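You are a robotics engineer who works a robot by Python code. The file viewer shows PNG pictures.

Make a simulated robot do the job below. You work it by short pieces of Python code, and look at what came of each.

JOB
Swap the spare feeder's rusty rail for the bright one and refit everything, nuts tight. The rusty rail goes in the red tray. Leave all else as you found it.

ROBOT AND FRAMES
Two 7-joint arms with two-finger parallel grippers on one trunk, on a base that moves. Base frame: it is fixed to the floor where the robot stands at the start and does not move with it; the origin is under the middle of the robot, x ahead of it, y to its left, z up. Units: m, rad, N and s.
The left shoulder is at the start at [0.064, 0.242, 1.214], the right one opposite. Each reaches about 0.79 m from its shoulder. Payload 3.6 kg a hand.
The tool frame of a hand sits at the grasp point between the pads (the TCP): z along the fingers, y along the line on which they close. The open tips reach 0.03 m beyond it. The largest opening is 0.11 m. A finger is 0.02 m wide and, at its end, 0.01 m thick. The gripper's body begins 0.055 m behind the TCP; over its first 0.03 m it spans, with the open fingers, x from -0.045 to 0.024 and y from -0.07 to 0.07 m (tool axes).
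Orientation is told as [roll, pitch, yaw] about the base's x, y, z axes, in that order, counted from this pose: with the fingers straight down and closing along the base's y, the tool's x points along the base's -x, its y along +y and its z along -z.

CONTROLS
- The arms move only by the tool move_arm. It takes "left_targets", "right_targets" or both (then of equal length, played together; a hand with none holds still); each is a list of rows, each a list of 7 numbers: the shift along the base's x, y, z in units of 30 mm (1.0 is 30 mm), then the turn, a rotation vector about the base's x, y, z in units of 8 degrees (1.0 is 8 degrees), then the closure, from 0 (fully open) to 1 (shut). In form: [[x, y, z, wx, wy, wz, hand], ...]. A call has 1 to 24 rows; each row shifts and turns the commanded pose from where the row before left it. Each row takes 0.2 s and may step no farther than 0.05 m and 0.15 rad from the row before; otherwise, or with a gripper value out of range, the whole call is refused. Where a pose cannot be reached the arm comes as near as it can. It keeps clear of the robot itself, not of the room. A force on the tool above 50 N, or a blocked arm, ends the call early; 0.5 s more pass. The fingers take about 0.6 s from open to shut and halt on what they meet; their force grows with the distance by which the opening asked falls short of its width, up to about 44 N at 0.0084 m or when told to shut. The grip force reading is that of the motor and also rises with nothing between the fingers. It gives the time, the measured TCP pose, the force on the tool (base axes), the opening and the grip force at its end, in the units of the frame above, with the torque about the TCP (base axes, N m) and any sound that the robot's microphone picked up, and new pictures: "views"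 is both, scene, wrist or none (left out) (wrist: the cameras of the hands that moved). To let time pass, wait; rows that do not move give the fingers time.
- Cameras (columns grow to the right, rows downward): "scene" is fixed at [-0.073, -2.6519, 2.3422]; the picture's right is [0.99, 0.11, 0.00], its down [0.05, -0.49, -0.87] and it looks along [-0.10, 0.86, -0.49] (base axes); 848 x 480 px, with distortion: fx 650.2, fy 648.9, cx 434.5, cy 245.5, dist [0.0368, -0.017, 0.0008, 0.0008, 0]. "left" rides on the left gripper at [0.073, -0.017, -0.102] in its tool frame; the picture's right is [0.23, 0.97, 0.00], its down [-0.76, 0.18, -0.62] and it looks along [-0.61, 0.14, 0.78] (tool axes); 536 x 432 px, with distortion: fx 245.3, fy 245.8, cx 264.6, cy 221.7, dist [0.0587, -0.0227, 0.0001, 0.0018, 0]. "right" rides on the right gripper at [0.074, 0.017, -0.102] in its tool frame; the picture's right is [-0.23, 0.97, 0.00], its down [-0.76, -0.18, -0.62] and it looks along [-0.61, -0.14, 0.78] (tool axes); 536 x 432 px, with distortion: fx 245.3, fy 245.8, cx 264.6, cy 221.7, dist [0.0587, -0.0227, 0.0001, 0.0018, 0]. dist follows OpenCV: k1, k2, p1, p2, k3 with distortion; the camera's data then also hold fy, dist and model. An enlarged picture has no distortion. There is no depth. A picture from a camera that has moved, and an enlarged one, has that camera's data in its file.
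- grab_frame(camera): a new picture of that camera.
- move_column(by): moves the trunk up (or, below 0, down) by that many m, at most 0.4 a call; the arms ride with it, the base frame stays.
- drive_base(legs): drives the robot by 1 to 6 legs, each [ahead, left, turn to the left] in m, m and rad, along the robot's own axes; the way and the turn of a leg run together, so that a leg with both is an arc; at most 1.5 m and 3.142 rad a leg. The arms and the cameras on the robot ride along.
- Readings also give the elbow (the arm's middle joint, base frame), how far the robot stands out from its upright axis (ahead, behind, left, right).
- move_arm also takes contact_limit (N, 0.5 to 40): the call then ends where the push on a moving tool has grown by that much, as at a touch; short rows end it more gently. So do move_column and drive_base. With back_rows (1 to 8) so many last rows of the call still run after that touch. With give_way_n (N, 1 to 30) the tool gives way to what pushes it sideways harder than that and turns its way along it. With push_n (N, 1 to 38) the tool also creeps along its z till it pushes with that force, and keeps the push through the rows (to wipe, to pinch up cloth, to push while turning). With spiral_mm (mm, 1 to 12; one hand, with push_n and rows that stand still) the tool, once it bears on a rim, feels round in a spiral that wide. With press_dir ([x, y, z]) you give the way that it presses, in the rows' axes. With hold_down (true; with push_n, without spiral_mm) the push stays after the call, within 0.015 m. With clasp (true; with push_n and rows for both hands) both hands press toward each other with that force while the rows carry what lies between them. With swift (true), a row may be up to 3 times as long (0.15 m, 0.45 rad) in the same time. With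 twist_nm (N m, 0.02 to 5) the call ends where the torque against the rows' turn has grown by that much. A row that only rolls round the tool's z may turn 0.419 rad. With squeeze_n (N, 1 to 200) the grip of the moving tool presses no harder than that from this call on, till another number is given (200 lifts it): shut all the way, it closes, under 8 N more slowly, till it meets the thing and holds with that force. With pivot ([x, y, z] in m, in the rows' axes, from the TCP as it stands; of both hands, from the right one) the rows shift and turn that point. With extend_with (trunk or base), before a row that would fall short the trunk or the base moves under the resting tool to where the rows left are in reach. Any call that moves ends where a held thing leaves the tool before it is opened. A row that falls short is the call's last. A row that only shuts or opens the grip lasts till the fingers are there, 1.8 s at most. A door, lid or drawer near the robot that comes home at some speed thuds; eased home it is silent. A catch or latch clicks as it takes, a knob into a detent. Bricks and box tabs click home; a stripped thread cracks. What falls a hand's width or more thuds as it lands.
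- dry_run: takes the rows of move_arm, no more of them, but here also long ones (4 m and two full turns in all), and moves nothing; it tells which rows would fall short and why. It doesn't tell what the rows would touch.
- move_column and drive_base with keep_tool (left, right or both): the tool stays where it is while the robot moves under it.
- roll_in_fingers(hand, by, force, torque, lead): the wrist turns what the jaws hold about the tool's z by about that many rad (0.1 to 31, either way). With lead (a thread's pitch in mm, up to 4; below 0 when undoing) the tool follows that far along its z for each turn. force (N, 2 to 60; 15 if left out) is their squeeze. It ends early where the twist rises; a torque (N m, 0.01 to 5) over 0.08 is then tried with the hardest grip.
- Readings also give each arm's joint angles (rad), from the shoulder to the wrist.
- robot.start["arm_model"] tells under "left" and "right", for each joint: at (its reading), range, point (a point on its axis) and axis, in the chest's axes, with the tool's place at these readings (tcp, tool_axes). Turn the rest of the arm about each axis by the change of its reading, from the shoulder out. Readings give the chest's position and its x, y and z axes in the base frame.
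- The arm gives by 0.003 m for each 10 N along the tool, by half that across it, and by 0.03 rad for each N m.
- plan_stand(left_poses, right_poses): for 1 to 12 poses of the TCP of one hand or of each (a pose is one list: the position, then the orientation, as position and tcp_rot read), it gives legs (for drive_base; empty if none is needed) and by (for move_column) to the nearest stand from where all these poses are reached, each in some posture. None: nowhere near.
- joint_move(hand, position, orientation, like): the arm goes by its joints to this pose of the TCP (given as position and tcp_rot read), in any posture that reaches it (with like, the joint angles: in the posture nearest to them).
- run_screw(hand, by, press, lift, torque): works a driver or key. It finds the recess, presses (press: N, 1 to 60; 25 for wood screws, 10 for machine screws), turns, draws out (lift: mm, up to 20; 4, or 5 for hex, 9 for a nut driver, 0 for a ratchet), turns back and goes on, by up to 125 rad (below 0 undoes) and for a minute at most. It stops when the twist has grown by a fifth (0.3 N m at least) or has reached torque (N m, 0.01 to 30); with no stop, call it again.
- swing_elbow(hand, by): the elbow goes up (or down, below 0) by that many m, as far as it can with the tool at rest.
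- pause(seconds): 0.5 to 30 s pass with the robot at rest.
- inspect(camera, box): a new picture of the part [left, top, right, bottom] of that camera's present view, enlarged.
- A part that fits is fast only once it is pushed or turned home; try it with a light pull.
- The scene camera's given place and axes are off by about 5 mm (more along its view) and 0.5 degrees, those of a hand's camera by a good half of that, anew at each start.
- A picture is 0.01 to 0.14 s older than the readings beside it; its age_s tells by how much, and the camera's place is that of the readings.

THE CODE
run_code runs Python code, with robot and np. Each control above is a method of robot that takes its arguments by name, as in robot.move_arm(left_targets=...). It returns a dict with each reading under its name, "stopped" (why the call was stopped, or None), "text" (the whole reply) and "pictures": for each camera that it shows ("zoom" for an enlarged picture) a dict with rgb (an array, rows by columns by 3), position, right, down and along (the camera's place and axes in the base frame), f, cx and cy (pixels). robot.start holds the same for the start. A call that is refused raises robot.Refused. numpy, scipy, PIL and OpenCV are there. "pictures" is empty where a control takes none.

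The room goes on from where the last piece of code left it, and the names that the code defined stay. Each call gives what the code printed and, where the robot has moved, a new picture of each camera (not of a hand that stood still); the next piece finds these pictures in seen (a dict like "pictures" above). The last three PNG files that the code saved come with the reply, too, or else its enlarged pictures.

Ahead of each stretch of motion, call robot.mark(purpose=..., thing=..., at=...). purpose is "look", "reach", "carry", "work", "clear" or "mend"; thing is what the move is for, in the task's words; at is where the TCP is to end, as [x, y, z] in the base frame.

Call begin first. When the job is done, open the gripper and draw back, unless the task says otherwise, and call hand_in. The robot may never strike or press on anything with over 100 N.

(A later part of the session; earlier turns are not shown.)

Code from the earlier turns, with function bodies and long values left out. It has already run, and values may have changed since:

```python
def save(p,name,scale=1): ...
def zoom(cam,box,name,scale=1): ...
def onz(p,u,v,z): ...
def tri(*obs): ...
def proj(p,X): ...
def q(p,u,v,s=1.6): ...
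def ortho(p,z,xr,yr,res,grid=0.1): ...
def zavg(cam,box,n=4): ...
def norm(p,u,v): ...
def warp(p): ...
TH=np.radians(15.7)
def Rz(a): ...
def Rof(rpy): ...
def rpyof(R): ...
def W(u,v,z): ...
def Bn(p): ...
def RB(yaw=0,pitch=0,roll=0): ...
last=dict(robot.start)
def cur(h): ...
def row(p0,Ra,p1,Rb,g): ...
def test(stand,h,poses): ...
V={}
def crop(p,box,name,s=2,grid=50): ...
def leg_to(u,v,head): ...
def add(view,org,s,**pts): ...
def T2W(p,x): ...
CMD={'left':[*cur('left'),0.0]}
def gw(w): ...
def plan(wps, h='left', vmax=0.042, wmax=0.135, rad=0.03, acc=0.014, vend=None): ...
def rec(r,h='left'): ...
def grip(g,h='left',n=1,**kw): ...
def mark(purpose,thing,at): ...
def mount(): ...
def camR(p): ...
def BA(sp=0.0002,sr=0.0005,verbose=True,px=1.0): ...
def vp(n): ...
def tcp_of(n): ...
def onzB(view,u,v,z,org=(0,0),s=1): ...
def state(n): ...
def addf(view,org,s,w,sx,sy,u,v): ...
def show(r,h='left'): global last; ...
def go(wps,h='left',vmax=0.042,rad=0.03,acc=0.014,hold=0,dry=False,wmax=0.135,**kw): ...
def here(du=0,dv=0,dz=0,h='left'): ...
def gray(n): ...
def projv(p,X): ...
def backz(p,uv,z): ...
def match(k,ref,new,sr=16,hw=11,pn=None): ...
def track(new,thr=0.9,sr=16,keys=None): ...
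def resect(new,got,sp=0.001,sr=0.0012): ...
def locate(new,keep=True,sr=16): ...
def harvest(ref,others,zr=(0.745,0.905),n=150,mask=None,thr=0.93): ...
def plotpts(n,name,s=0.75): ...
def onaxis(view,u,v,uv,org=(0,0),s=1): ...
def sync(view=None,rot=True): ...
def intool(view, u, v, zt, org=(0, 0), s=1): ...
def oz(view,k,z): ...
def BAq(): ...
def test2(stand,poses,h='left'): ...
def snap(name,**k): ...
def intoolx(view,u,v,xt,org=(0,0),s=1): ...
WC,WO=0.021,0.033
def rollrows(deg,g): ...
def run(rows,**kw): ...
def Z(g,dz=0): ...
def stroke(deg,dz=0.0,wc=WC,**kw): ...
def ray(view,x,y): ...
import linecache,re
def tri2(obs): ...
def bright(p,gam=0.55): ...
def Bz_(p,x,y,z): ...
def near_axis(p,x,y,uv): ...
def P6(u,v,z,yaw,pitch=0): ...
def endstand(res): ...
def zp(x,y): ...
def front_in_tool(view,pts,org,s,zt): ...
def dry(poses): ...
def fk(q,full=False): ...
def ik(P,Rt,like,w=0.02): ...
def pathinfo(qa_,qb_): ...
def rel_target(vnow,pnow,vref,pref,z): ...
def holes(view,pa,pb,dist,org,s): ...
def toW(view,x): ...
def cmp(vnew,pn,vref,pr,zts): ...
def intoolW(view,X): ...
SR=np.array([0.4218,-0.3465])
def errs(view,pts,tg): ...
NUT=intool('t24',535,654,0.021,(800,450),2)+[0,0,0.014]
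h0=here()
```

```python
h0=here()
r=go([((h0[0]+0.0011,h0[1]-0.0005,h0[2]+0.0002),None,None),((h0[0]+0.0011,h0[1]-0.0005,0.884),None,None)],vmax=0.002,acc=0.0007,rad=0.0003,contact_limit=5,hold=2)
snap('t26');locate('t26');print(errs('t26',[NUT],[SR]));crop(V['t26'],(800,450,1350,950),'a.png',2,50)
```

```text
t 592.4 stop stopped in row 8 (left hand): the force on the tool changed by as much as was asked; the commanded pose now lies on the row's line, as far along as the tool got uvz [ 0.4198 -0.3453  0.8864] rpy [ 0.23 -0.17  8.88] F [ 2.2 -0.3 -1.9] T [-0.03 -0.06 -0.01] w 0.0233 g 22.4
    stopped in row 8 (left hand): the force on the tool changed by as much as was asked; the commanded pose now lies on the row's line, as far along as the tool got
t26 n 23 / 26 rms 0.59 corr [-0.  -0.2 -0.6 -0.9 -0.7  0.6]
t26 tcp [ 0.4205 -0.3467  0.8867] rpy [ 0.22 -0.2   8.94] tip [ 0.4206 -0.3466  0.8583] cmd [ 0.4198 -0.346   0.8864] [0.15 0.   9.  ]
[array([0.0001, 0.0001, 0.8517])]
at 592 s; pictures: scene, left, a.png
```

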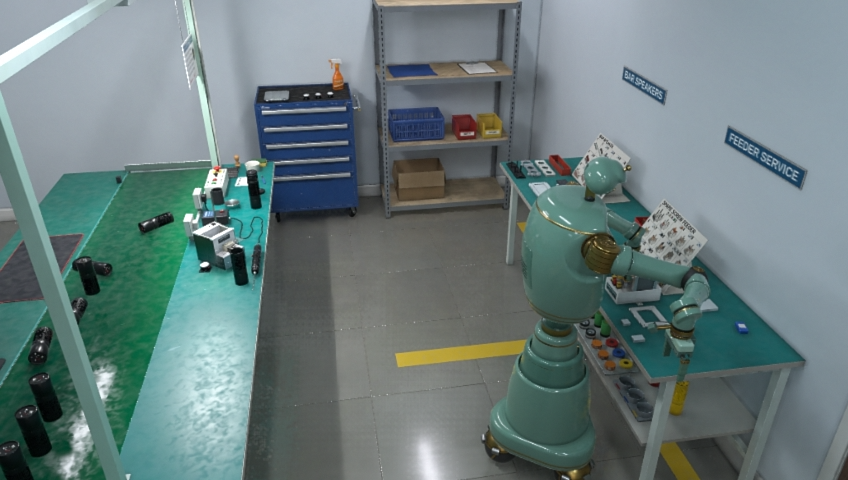

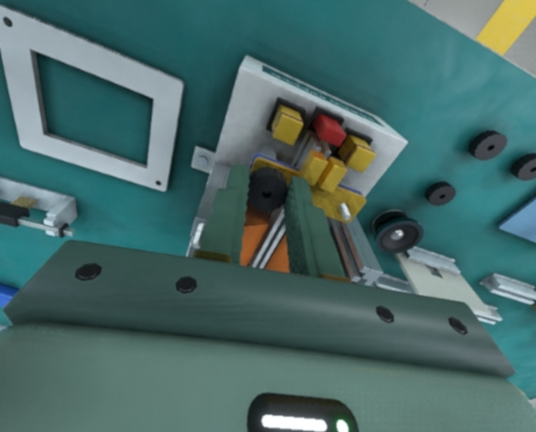

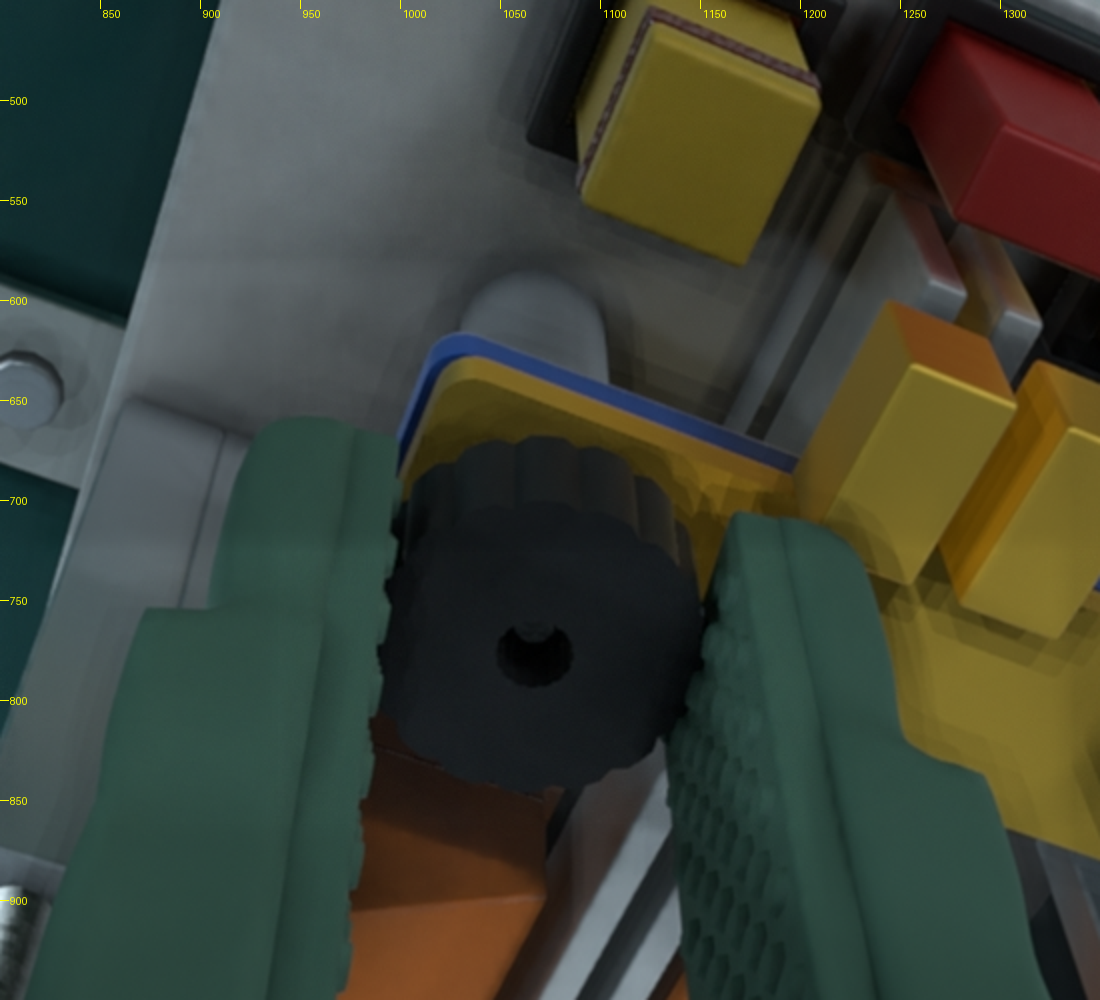

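```python
mark('work','right front nut',(0.4218,-0.3465,0.8868))
def rollshift(deg,g,d):
    rows=rollrows(deg,g);n=len(rows);dd=W(*d)/0.03/n
    return [[*map(float,dd),*x[3:]] for x in rows]
r=run(Z(gw(0.019),-0.0009)+rollshift(-106,gw(0.019),(0.0015,0.0015,-0.0002))+Z(gw(0.019)))
snap('t27');locate('t27');print(errs('t27',[NUT],[SR]));crop(V['t27'],(800,450,1350,950),'a.png',2,50)
```

```text
t 594.2 stop None uvz [ 0.4206 -0.3453  0.8867] rpy [ -0.11  -0.11 -96.83] F [1.5 0.5 0.6] T [-0.01  0.03  0.  ] w 0.0233 g 22.1
t27 n 7 / 10 rms 0.93 corr [ 0.9 -0.4  0.3  0.1 -0.7  0.7]
t27 tcp [ 0.422  -0.345   0.8868] rpy [  0.05  -0.12 -96.87] tip [ 0.422  -0.3451  0.8584] cmd [ 0.4213 -0.3445  0.8853] [ -0.04   0.14 -97.  ]
[array([0.0001, 0.0001, 0.8518])]
at 594 s; pictures: scene, left, a.png
```

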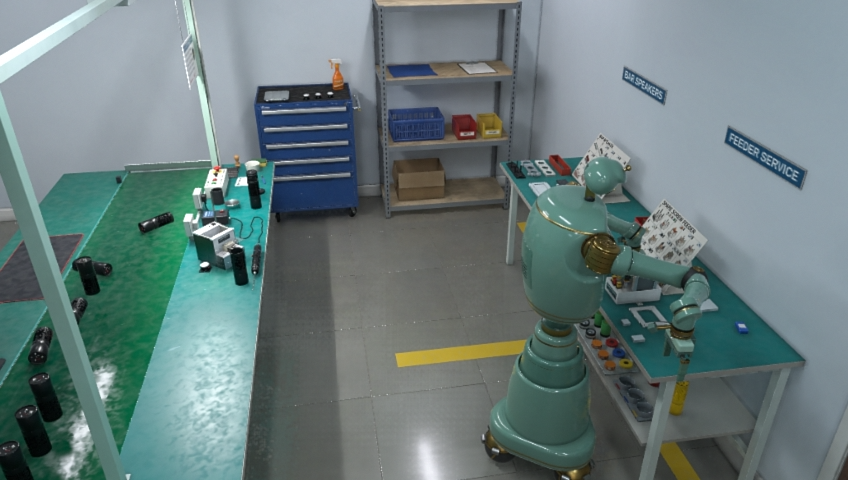

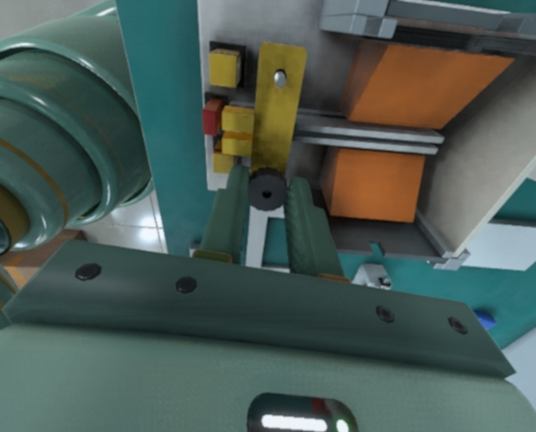

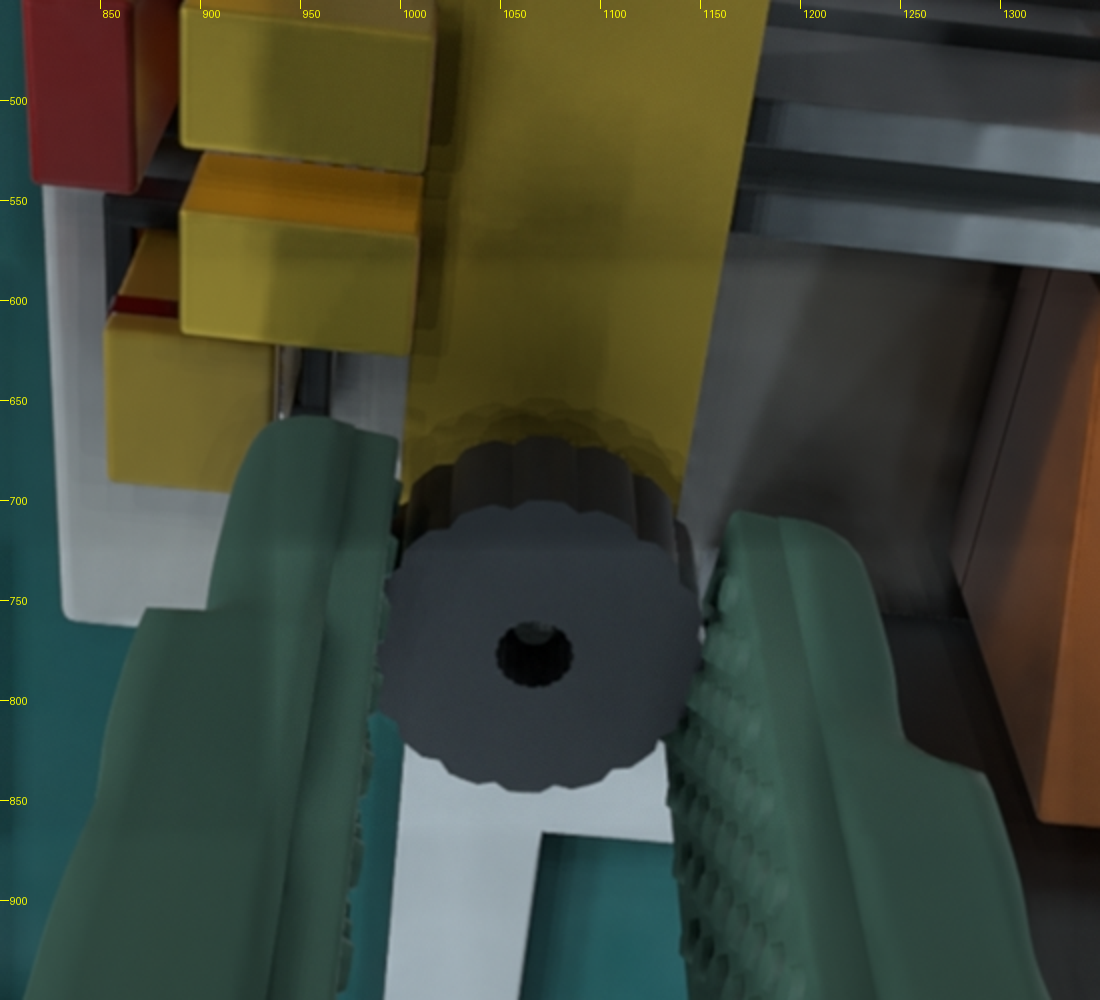

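```python
import io,contextlib
def quiet(f,*a,**k):
    b=io.StringIO()
    with contextlib.redirect_stdout(b): r=f(*a,**k)
    l=b.getvalue().strip().split('\n');print(l[0][:200]);return r
rows=Z(gw(WO))+rollshift(106,gw(WO),(-0.0001,-0.0016,0.0009))+Z(gw(WO))+Z(gw(WC))+rollrows(-106,gw(WC))+Z(gw(WC))
r=quiet(run,rows)
for i in range(9):
    r=quiet(stroke,-106)
    if r['stopped'] or abs(last['left_wrist_torque'][2])>0.09: break
snap('t28');locate('t28');crop(V['t28'],(800,450,1350,950),'a.png',2,50)
```

```text
t 598.4 stop None uvz [ 0.4207 -0.3463  0.886 ] rpy [  0.11   0.06 -97.06] F [-0.1 -0.9  1.4] T [-0.    0.02  0.02] w 0.0242 g 16.4
t 602.5 stop None uvz [ 0.4208 -0.3461  0.8865] rpy [ -0.17   0.   -97.  ] F [-0.5 -1.1  0. ] T [ 0.06 -0.03  0.03] w 0.0239 g 11.8
t 606.6 stop None uvz [ 0.4208 -0.3461  0.886 ] rpy [ -0.17  -0.11 -96.95] F [ 2.1  0.2 -0.5] T [ 0.   -0.02  0.03] w 0.0242 g 15.2
t 610.9 stop None uvz [ 0.4208 -0.3464  0.8861] rpy [ -0.11   0.11 -97.29] F [-1.   3.3  1.5] T [0.08 0.02 0.05] w 0.0238 g 11.4
t 615.6 stop None uvz [ 0.4207 -0.3465  0.886 ] rpy [  0.06  -0.17 -97.29] F [-2.9 -2.2  0.2] T [-0.04  0.03  0.02] w 0.024 g 15.0
t 619.6 stop None uvz [ 0.4208 -0.3468  0.8862] rpy [ -0.11   0.06 -96.95] F [-1.4  0.5  1. ] T [-0.04  0.11  0.04] w 0.0238 g 10.9
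t 623.9 stop None uvz [ 0.4208 -0.3467  0.8857] rpy [ -0.23   0.4  -97.12] F [-0.9  2.6  0.5] T [0.12 0.01 0.  ] w 0.0241 g 14.7
t 628.1 stop None uvz [ 0.4208 -0.3464  0.8855] rpy [ -0.11   0.34 -97.  ] F [-2.4  0.   0.3] T [-0.03 -0.02 -0.01] w 0.0238 g 11.1
t 632.3 stop None uvz [ 0.4208 -0.3466  0.8861] rpy [ -0.17   0.46 -97.35] F [-3.5  1.   0. ] T [-0.02  0.02  0.06] w 0.024 g 14.8
t 636.0 stop None uvz [ 0.4204 -0.347   0.8869] rpy [  0.06  -0.06 -97.17] F [ 1.1 -3.5  1.1] T [-0.1  -0.    0.02] w 0.0236 g 11.3
t28 n 9 / 12 rms 0.84 corr [-0.3 -0.1  1.1  0.  -0.5  0.7]
t28 tcp [ 0.4217 -0.3469  0.8871] rpy [  0.02  -0.16 -97.11] tip [ 0.4217 -0.347   0.8587] cmd [ 0.4212 -0.3461  0.8862] [ -0.04   0.14 -97.  ]
at 636 s; pictures: scene, a.png
```

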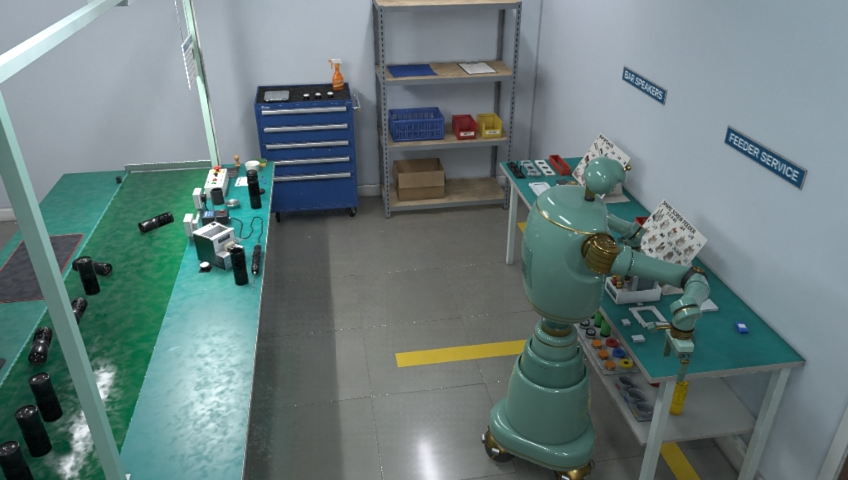

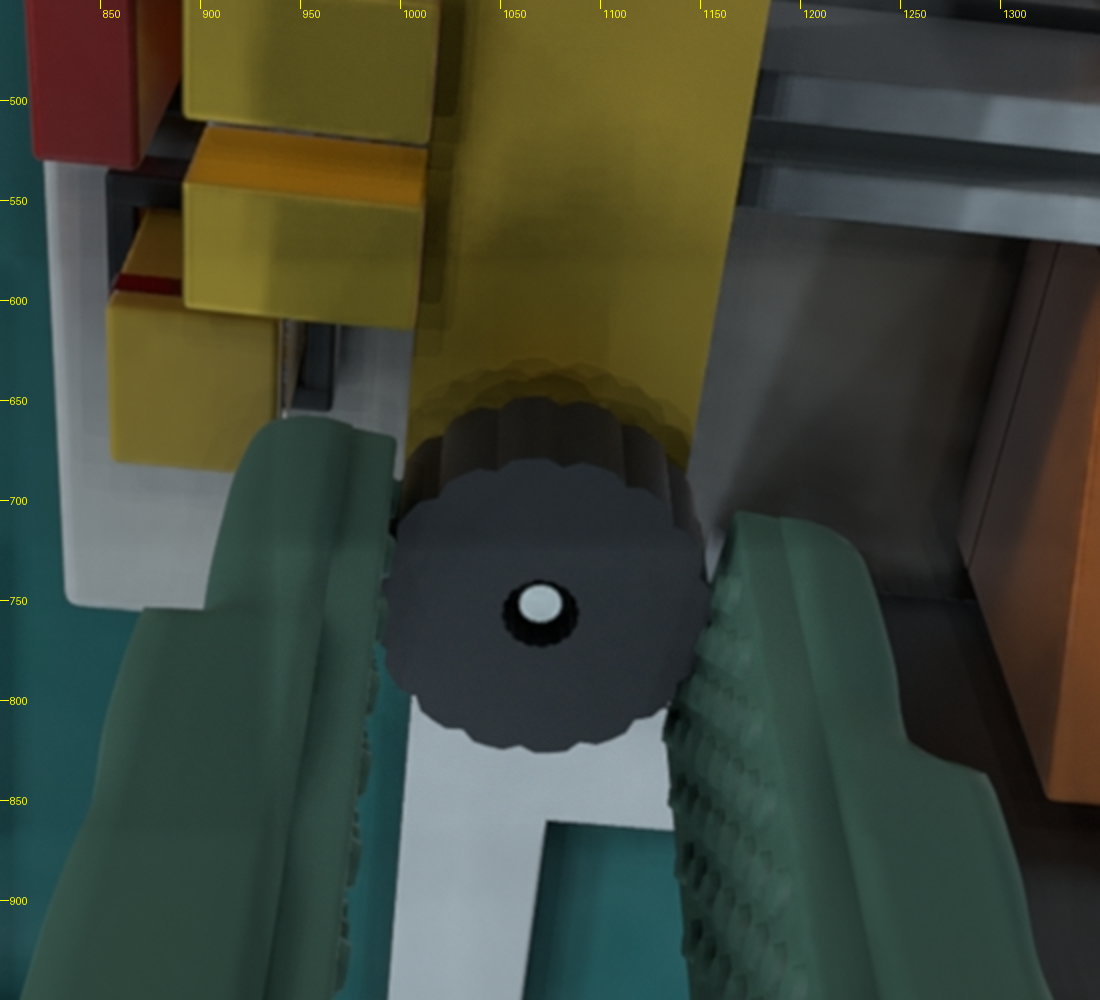

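```python
def slowroll(deg,g,step=10):
    n=int(np.ceil(abs(deg)/step));ax=-CMD['left'][1][:,2]
    return [[0,0,0,*map(float,ax*deg/n/8),g] for _ in range(n)]
def yaw_now(): return float(np.degrees(rpyof(Rz(-TH)@cur('left')[1]))[2])
def feel(deg,wc=0.0205,tw=0.12,step=12):
    quiet(run,Z(gw(WO))+rollrows(-deg,gw(WO))+Z(gw(WO))+Z(gw(wc))+Z(gw(wc)))
    return quiet(run,slowroll(deg,gw(wc),step)+Z(gw(wc))*2,twist_nm=tw)
for i in range(4):
    r=feel(-106)
    if r['stopped']: break
print(r['text'])
snap('t29');locate('t29');crop(V['t29'],(800,450,1350,950),'a.png',2,50);crop(V['s22'],(800,450,1350,950),'b.png',2,50)
```

```text
t 638.7 stop None uvz [ 0.4214 -0.3454  0.8864] rpy [0.29 0.23 9.22] F [-0.7  3.9  1.3] T [0.06 0.02 0.01] w 0.0244 g 17.3
t 641.0 stop None uvz [ 0.4211 -0.3454  0.8862] rpy [  0.06   0.11 -97.17] F [-2.   0.3  0.9] T [0.01 0.01 0.02] w 0.0244 g 17.0
t 643.8 stop None uvz [ 0.4212 -0.3455  0.8869] rpy [0.46 0.29 8.94] F [-1.   3.1  1.8] T [0.04 0.04 0.02] w 0.0238 g 16.3
t 646.1 stop None uvz [ 0.4211 -0.3458  0.8866] rpy [ -0.17   0.4  -96.95] F [-2.   1.3  2.2] T [0.03 0.   0.  ] w 0.0237 g 15.7
t 649.0 stop None uvz [ 0.4219 -0.3453  0.8865] rpy [ 0.4  -0.34  9.28] F [0.7 1.  1.5] T [ 0.03 -0.02 -0.01] w 0.0239 g 17.4
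t 651.1 stop stopped in row 8 (left hand): the torque grew by the amount asked; the commanded pose is now the measured one uvz [ 0.4212 -0.3454  0.8864] rpy [  0.06   0.11 -73.8 ] F [-1.4  1.   1.5] T
time: 651.1
left_position: [0.4989, -0.2185, 0.8864]
left_tcp_rot: [0.001, 0.002, -1.014]
left_ft_force: [-1.6, 0.6, 1.5]
left_wrist_torque: [0.01, -0.02, -0.11]
left_width: 0.0242
left_grip_force: 17.3
left_joint angles: [0.812, 0.803, -1.131, 2.278, 1.73, -2.173, 0.885]
left_elbow: [0.3561, 0.0315, 1.0417]
right_position: [0.5125, -0.9613, 1.016]
right_tcp_rot: [0.0, 0.0, 0.146]
right_ft_force: [1.1, 0.0, -0.6]
right_wrist_torque: [-0.01, 0.01, -0.04]
right_width: 0.1101
right_grip_force: 0.0
right_joint angles: [1.473, 0.108, 1.482, 2.072, 0.923, 2.215, 0.201]
right_elbow: [0.6055, -0.6922, 1.1554]
left joints allow a turn about the tool's z of: [4.014, -2.094]
trunk travel left (down, up): [-0.333, 0.431]
robot x, y, heading: [0.1966, -0.4416, 0.142]
stands out: [0.437, 0.283, 0.52, 0.626]
chest position: [0.2449, -0.4379, 1.2187]
chest axes: [[0.9822, 0.1446, -0.1201], [-0.1457, 0.9893, 0.0], [0.1188, 0.0175, 0.9928]]
stopped in row 8 (left hand): the torque grew by the amount asked; the commanded pose is now the measured one
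t29 n 10 / 15 rms 1.04 corr [ 0.2 -0.7 -0.6  0.8 -1.2  0.7]
t29 tcp [ 0.4217 -0.3464  0.8866] rpy [  0.07   0.1  -73.87] tip [ 0.4217 -0.3463  0.8582] cmd [ 0.4214 -0.3455  0.8868] [  0.02   0.11 -73.86]
at 651 s; pictures: scene, left, a.png, b.png
```

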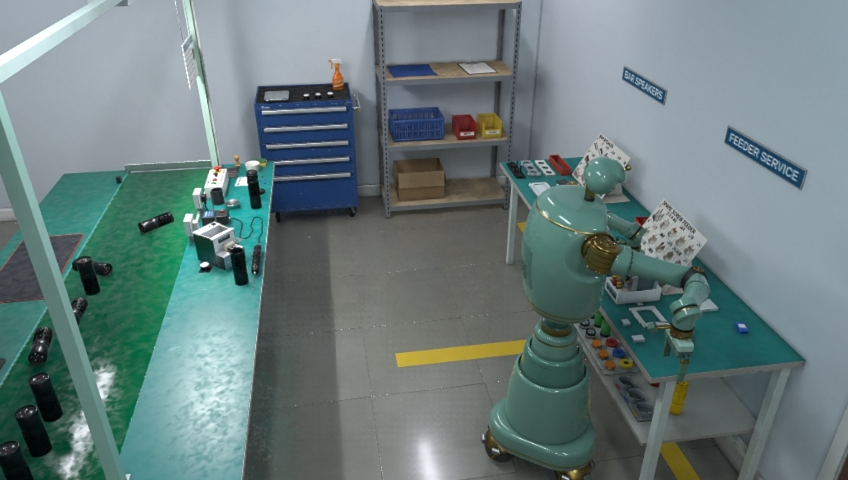

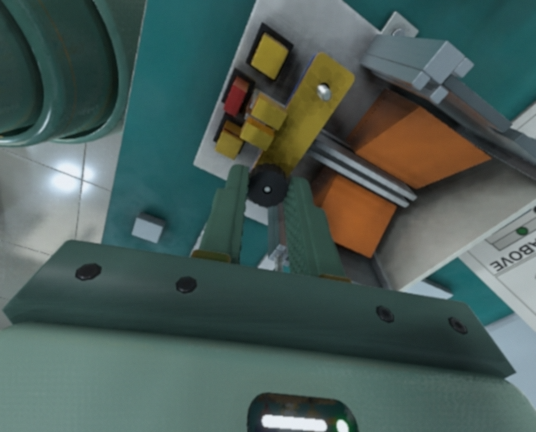

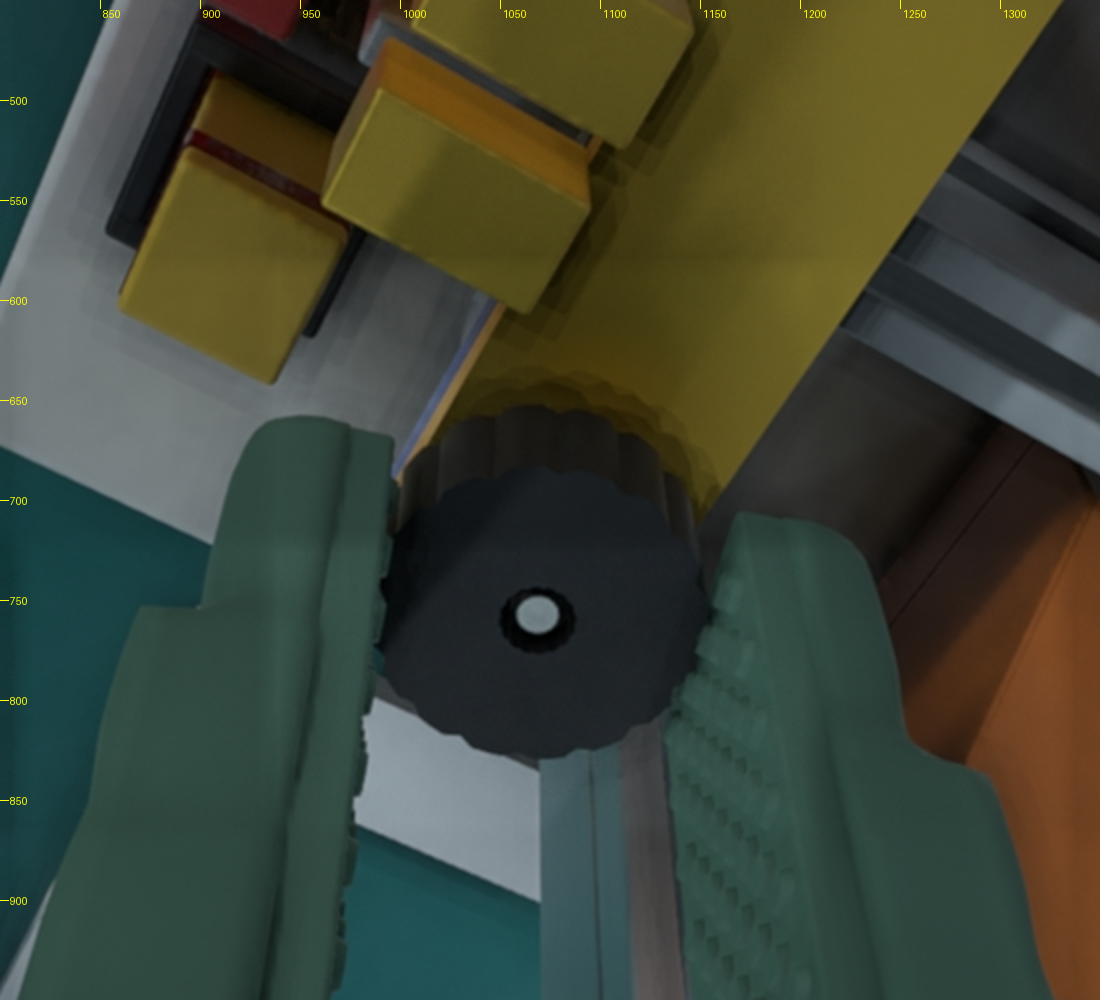

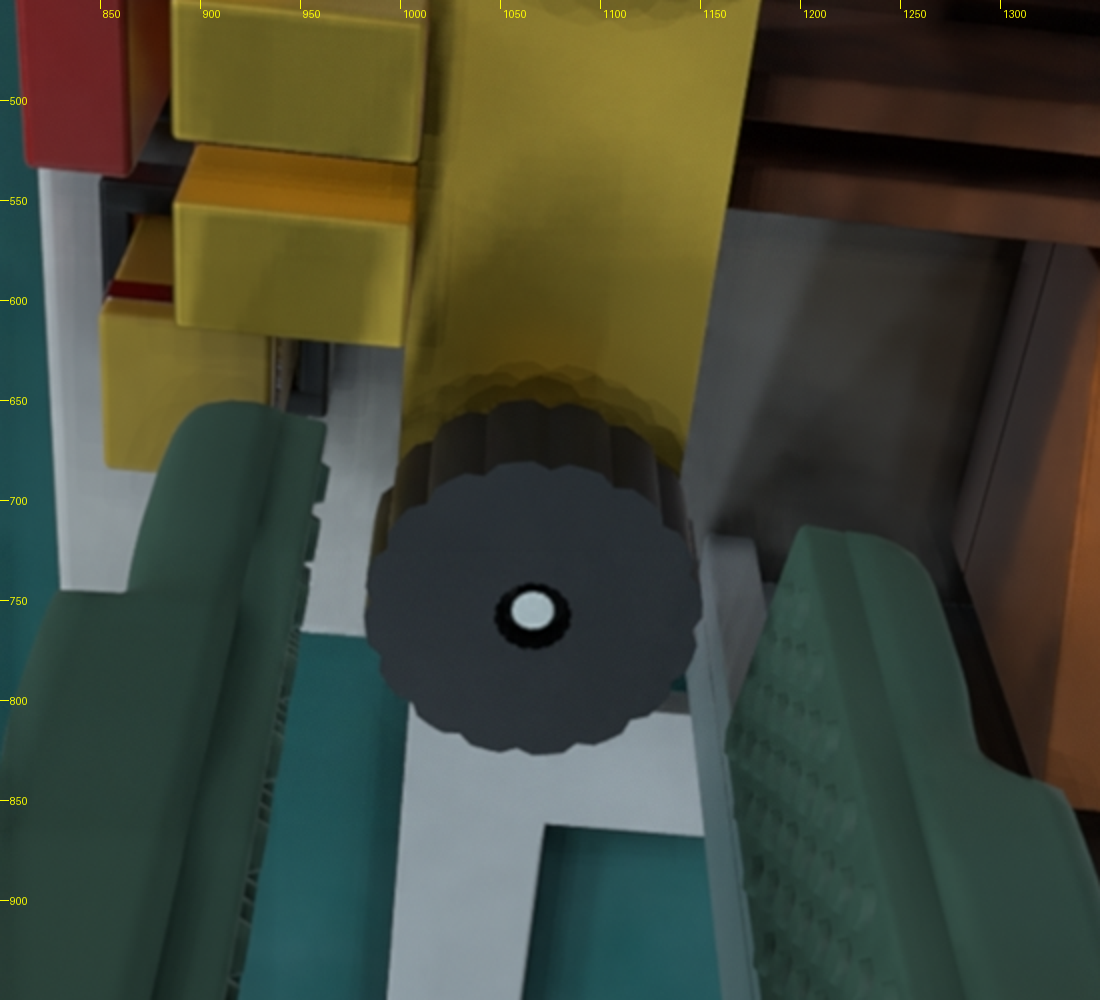

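```python
def nutang(view_or_pic,c=None): pass
def snug(g,steps,deg=-3,lim=0.17):
    out=[]
    for i in range(steps):
        with contextlib.redirect_stdout(io.StringIO()): r=run(slowroll(deg,g,abs(deg))+Z(g)*3)
        tz=last['left_wrist_torque'][2];out.append((round(yaw_now(),1),tz));print(out[-1],last['left_width'],last['left_grip_force'],[l for l in r['text'].split('\n') if 'sound' in l or 'mean' in l])
        if tz>=lim: break
    return out
o_=snug(gw(0.0205),3)
snap('t30',box=(200,125,334,233));crop(V['t30'],(0,0,536,432),'a.png',2,50)
```

```text
(-76.1, 0.08) 0.0242 17.8 ['left_mean force: [-1.42, 1.74, 1.61]', 'right_mean force: [-0.11, 0.04, 0.23]']
(-79.4, 0.01) 0.0242 17.7 ['left_mean force: [0.85, 0.27, 1.34]', 'right_mean force: [-0.3, 0.05, 0.03]']
(-82.3, 0.04) 0.0241 17.2 ['left_mean force: [-0.82, -0.62, 0.36]', 'right_mean force: [-0.12, -0.04, 0.15]']
at 654 s; pictures: scene, left, a.png
```

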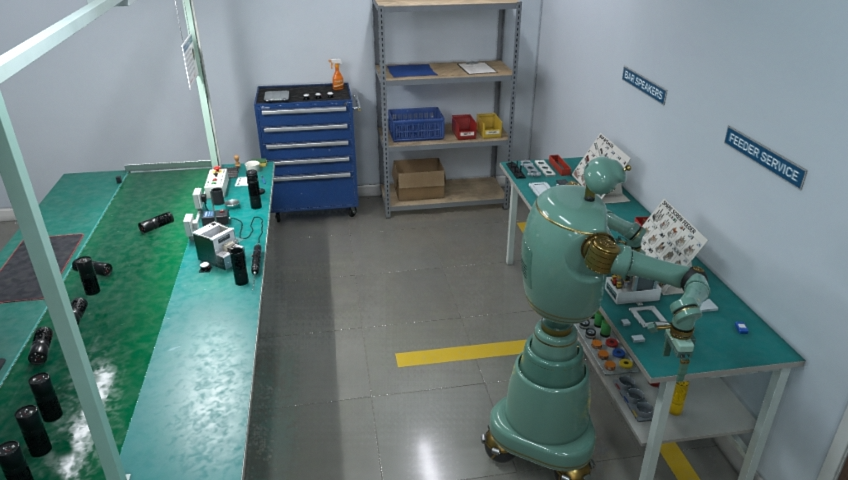

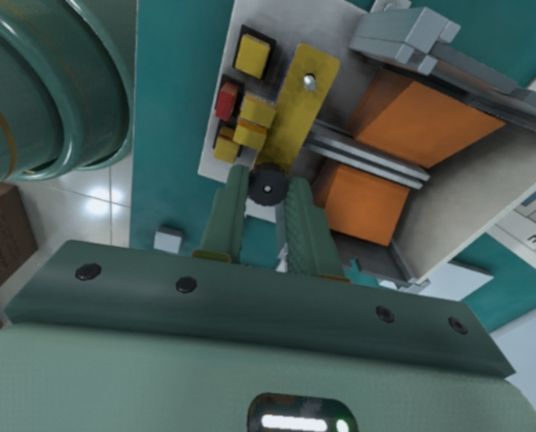

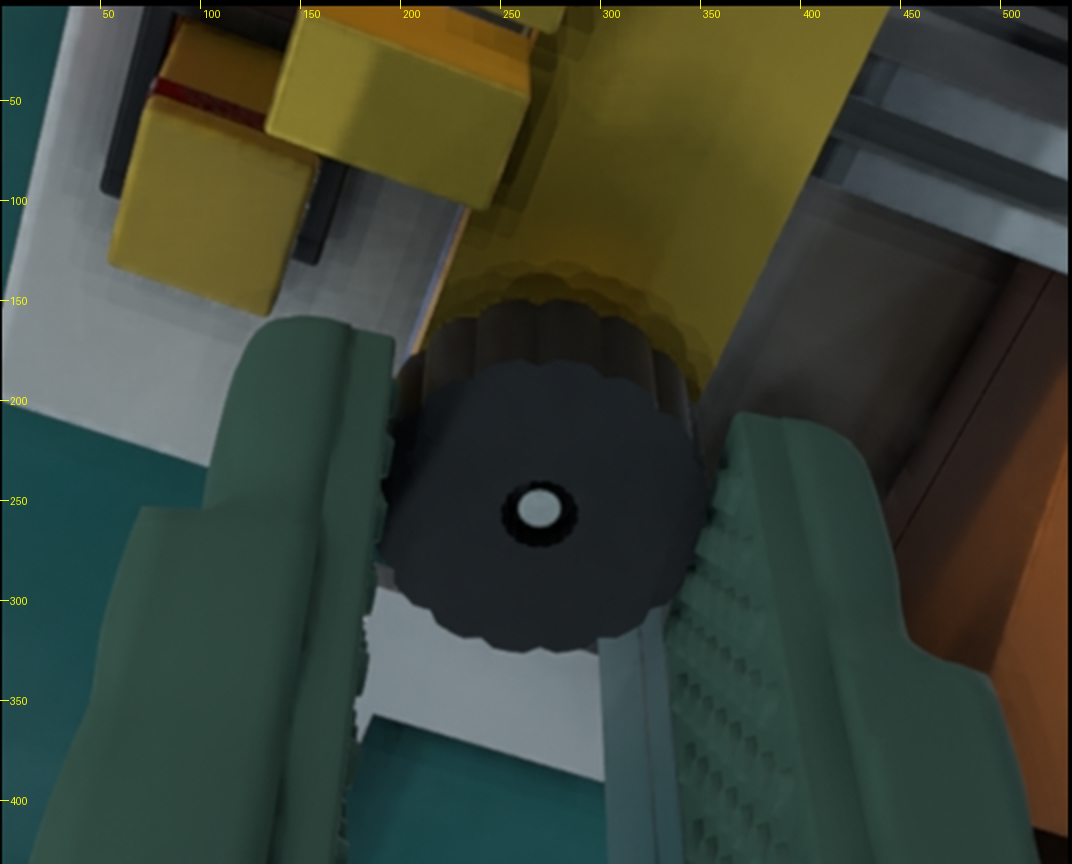

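```python
def phase(view,org=(0,0),c=None,z=0.8625,uv=None):
    # knurl phase in the bench frame from the rim's outline, far half
    p=vp(view);g=p['rgb'].astype(float).mean(2)
    from scipy.ndimage import map_coordinates
    def proj(X):
        d=X-p['position'];zc=d@p['along'];return p['cx']+p['f']*(d@p['right'])/zc,p['cy']+p['f']*(d@p['down'])/zc
    Rt=tcp_of(view)[1];a0=np.arctan2(*(Rz(-TH)@(-Rt[:,0]))[[1,0]])
    an=a0+np.radians(np.arange(-45,45,0.5));rs=np.arange(0.0112,0.0136,0.00005)
    out=[]
    for a in an:
        X=np.array([W(uv[0]+r_*np.cos(a),uv[1]+r_*np.sin(a),z) for r_ in rs]);x,y=proj(X);v=map_coordinates(g,[y,x],order=1)
        dv=np.abs(np.convolve(v,[1,1,1,0,-1,-1,-1],'valid'));out.append(rs[3+np.argmax(dv)])
    out=np.array(out);out=out-np.polyval(np.polyfit(an-a0,out,2),an-a0)
    c_=np.sum(out*np.exp(1j*18*an));return round(float(np.degrees(np.angle(c_))/18),2),round(float(abs(c_)/len(an)*2e3),3)
def hole_uv(view,x,y,org,s,z): return onzB(view,x,y,z,org,s)[:2]
print(phase('t29',uv=hole_uv('t29',538,620,(800,450),2,0.8625)),phase('t30',uv=hole_uv('t30',539,514,(0,0),2,0.8625)))
quiet(run,Z(gw(0.0175))*2)
r=quiet(run,slowroll(-13,gw(0.0175),1.5),twist_nm=0.25);print(last['left_wrist_torque'],last['left_grip_force'],yaw_now())
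snap('t31',box=(200,125,334,233));crop(V['t31'],(0,0,536,432),'a.png',2,50)
```

```text
(0.6, 0.111) (-0.32, 0.081)
t 654.6 stop None uvz [ 0.4218 -0.3466  0.8851] rpy [ -0.     0.11 -82.39] F [-2.6  1.1 -0.3] T [-0.05  0.05  0.01] w 0.0237 g 26.9
t 657.5 stop None uvz [ 0.4211 -0.3458  0.8876] rpy [  0.29   0.17 -95.34] F [ 3.6 -0.6  1.7] T [-0.01 -0.02  0.14] w 0.0237 g 25.5
[0.0, -0.02, 0.14] 25.5 -95.3411335231844
at 657 s; pictures: scene, left, a.png
```

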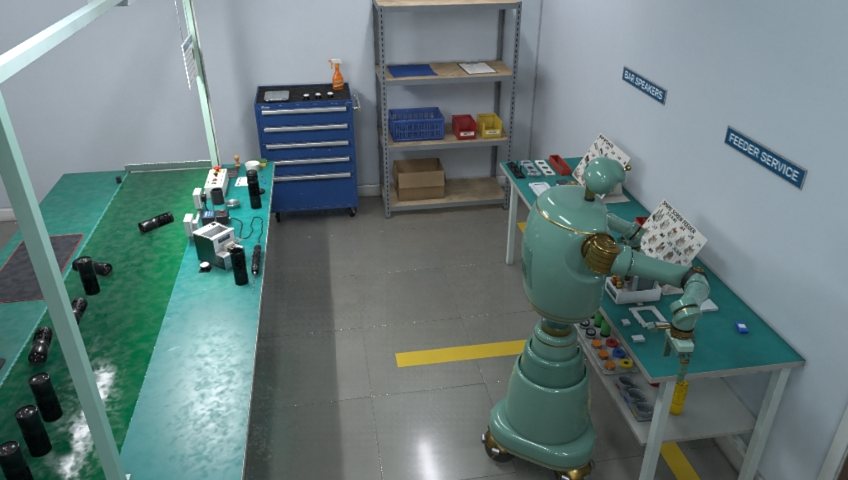

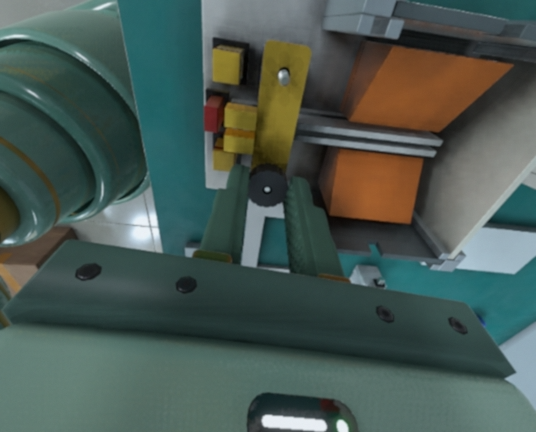

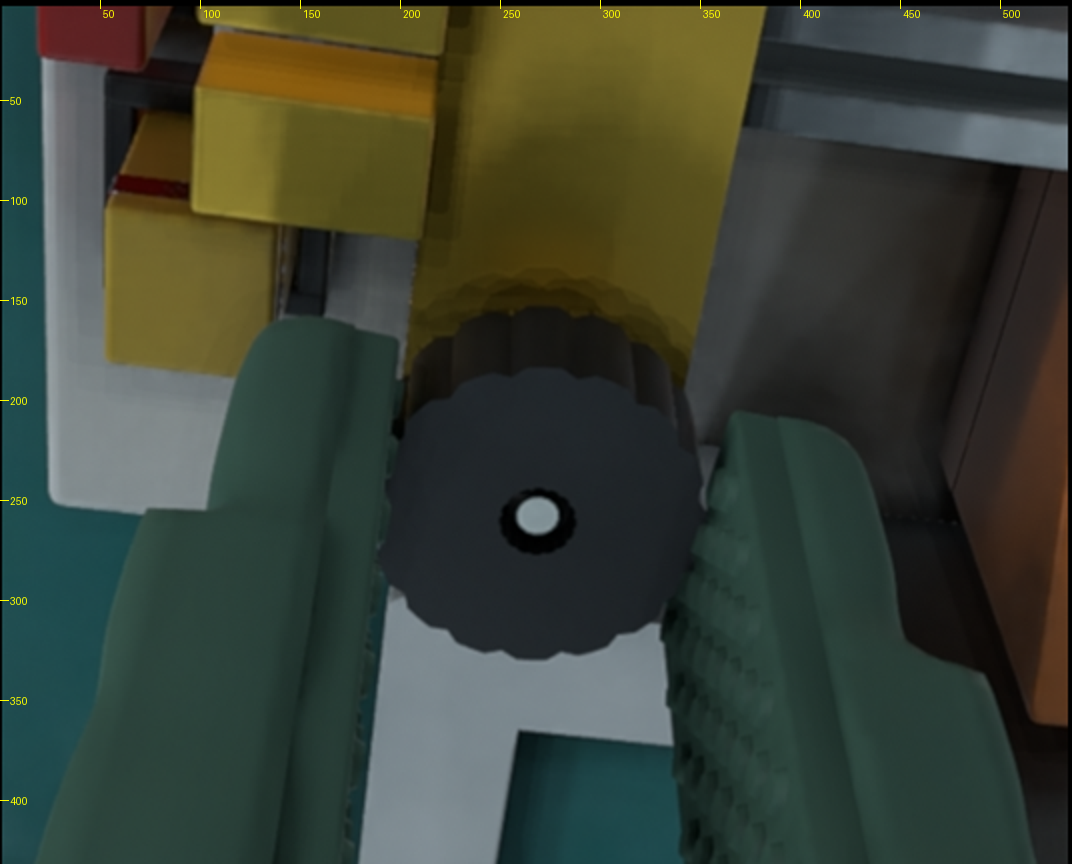

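```python
print(phase('t31',uv=hole_uv('t31',538,521,(0,0),2,0.8625)))
quiet(run,Z(gw(0.031))+rollshift(25,gw(0.031),(0,-0.0003,-0.0006))+Z(1.0)*2)
print(last['left_wrist_torque'],last['left_grip_force'])
r=quiet(run,slowroll(-22,1.0,2.0),twist_nm=0.24);print(last['left_wrist_torque'],last['left_grip_force'],yaw_now(),r['stopped'])
snap('t32',box=(200,125,334,233));crop(V['t32'],(0,0,536,432),'a.png',2,50)
```

```text
(-5.03, 0.176)
t 659.4 stop None uvz [ 0.4222 -0.3461  0.8851] rpy [  0.11   0.29 -70.19] F [0.4 0.3 0.3] T [-0.    0.02  0.11] w 0.0236 g 44.4
[-0.01, 0.02, 0.11] 44.4
t 664.1 stop stopped in row 11 (left hand): the torque grew by the amount asked; the commanded pose is now the measured one uvz [ 0.4222 -0.3461  0.8851] rpy [  0.11   0.34 -91.22] F [-0.5  0.   0.7] 
[0.02, 0.17, -0.02] 43.8 -91.21583739824253 stopped in row 11 (left hand): the torque grew by the amount asked; the commanded pose is now the measured one
at 664 s; pictures: scene, left, a.png
```

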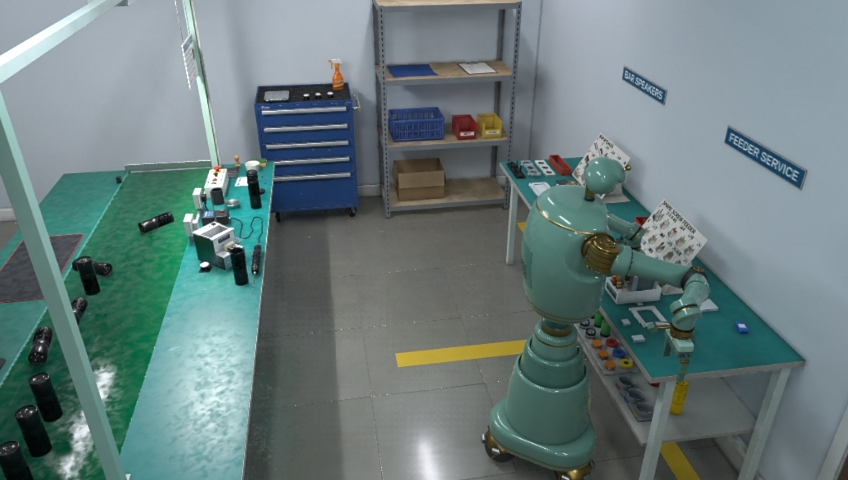

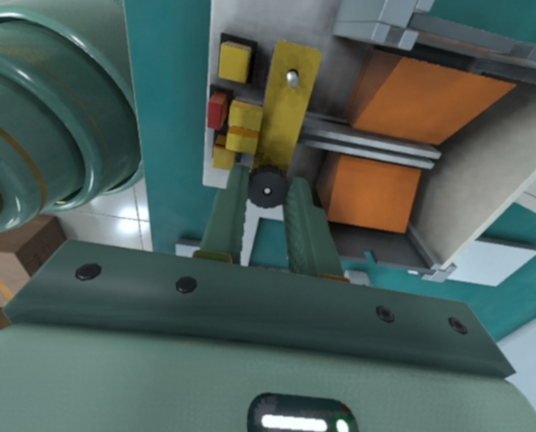

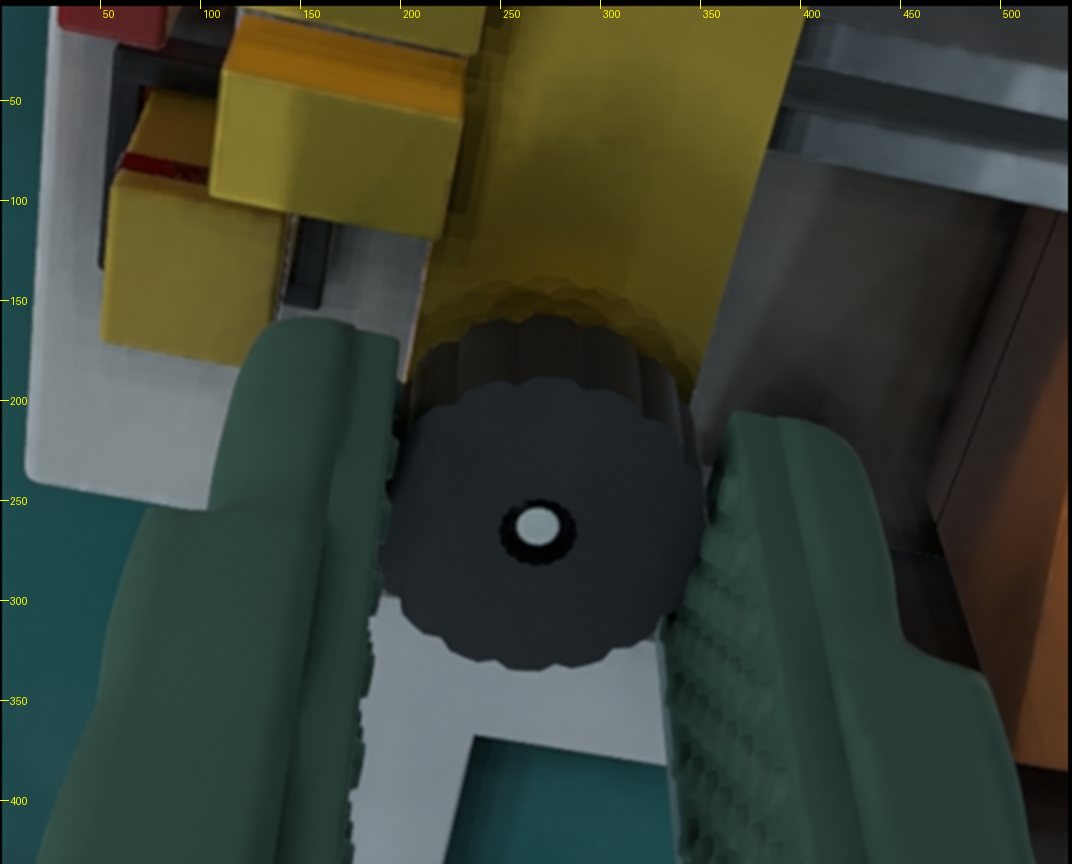

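```python
print(phase('t32',uv=hole_uv('t32',538,532,(0,0),2,0.8625)))
print([k for k in last if not k.startswith(('left_','right_'))]);print(r['text'].split('\n')[-3:])
def quiet(f,*a,**k):
    b=io.StringIO()
    with contextlib.redirect_stdout(b): r=f(*a,**k)
    l=b.getvalue().strip().split('\n');s_=l[0].replace('stopped in row','row')
    s_=re.sub(r'\(left hand\): (the torque grew|the force on the tool changed).*? uvz',r'\1 uvz',s_)
    print(s_[:230],*[x for x in l[1:] if not x.strip().startswith('stopped in row') or '|' in x]);return r
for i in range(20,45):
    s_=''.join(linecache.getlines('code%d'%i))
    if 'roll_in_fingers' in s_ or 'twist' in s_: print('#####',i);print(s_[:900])
```

```text
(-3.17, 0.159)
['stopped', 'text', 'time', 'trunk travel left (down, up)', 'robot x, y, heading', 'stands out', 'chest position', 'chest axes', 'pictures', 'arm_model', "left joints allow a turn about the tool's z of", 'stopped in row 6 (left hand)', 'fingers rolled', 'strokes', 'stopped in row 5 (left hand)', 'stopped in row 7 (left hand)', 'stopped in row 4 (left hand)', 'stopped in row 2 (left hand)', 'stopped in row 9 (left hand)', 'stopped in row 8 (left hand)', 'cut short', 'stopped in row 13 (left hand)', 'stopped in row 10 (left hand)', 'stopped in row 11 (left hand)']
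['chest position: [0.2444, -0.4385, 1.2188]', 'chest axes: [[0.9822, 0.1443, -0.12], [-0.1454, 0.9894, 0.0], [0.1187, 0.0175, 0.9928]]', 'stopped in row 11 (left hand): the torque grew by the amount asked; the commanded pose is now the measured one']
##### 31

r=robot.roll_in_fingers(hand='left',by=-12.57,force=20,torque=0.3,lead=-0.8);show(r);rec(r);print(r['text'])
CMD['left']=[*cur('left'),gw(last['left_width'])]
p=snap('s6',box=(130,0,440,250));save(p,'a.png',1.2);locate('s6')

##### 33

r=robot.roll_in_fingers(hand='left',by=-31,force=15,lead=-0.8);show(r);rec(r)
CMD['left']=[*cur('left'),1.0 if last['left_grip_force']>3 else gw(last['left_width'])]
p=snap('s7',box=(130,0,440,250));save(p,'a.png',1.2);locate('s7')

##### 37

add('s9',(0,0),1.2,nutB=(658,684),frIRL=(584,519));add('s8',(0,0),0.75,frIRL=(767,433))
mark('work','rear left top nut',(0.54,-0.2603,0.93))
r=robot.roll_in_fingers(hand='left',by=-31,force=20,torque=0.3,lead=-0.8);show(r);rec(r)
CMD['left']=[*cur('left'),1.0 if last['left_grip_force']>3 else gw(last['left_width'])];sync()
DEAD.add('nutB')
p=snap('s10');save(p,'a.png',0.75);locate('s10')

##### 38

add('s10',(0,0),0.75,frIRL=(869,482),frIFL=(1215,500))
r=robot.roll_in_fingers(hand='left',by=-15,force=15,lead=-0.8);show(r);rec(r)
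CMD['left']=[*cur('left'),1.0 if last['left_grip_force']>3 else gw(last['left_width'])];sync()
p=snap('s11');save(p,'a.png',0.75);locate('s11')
at 664 s; pictures: none, as the robot has not moved
```

```python
mark('clear','right front nut',(0.42,-0.3465,0.93))
grip(gw(0.033),n=2)
mark('reach','left front nut',(0.3588,-0.0956,0.7862))
h0=here()
r=go([((h0[0]-0.001,h0[1],0.93),None,None),((0.385,-0.22,0.935),RB(-85),gw(0.036)),((0.3588,-0.0956,0.885),RB(-82),None),((0.3588,-0.0956,0.825),None,None)],vmax=0.038,rad=0.035)
r=go([((0.3588,-0.0956,0.803),None,None)],vmax=0.008,acc=0.004,hold=2)
snap('t33',box=(200,110,334,218));state('t33');save(V['t33'],'a.png',1.5)
```

```text
t 664.8 stop None uvz [ 0.4226 -0.3462  0.8847] rpy [  0.06   0.23 -90.76] F [ 0.8  0.5 -0.7] T [ 0.    0.   -0.01] w 0.0332 g 0.1
t 667.6 stop None uvz [ 0.3562 -0.0957  0.8234] rpy [  0.    -0.11 -81.82] F [0.4 0.4 0.4] T [ 0.02  0.01 -0.02] w 0.0354 g 0.0
t 669.1 stop None uvz [ 0.3581 -0.0953  0.8015] rpy [  0.    -0.11 -81.82] F [ 1.1 -0.8  0. ] T [-0.05 -0.01  0.01] w 0.0354 g 0.2
t33 tcp [ 0.3585 -0.0946  0.8023] rpy [  0.1   -0.08 -81.85] tip [ 0.3586 -0.0946  0.7739] cmd [ 0.3588 -0.0956  0.803 ] [  0.   0. -82.]
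at 669 s; pictures: scene, left, a.png
```

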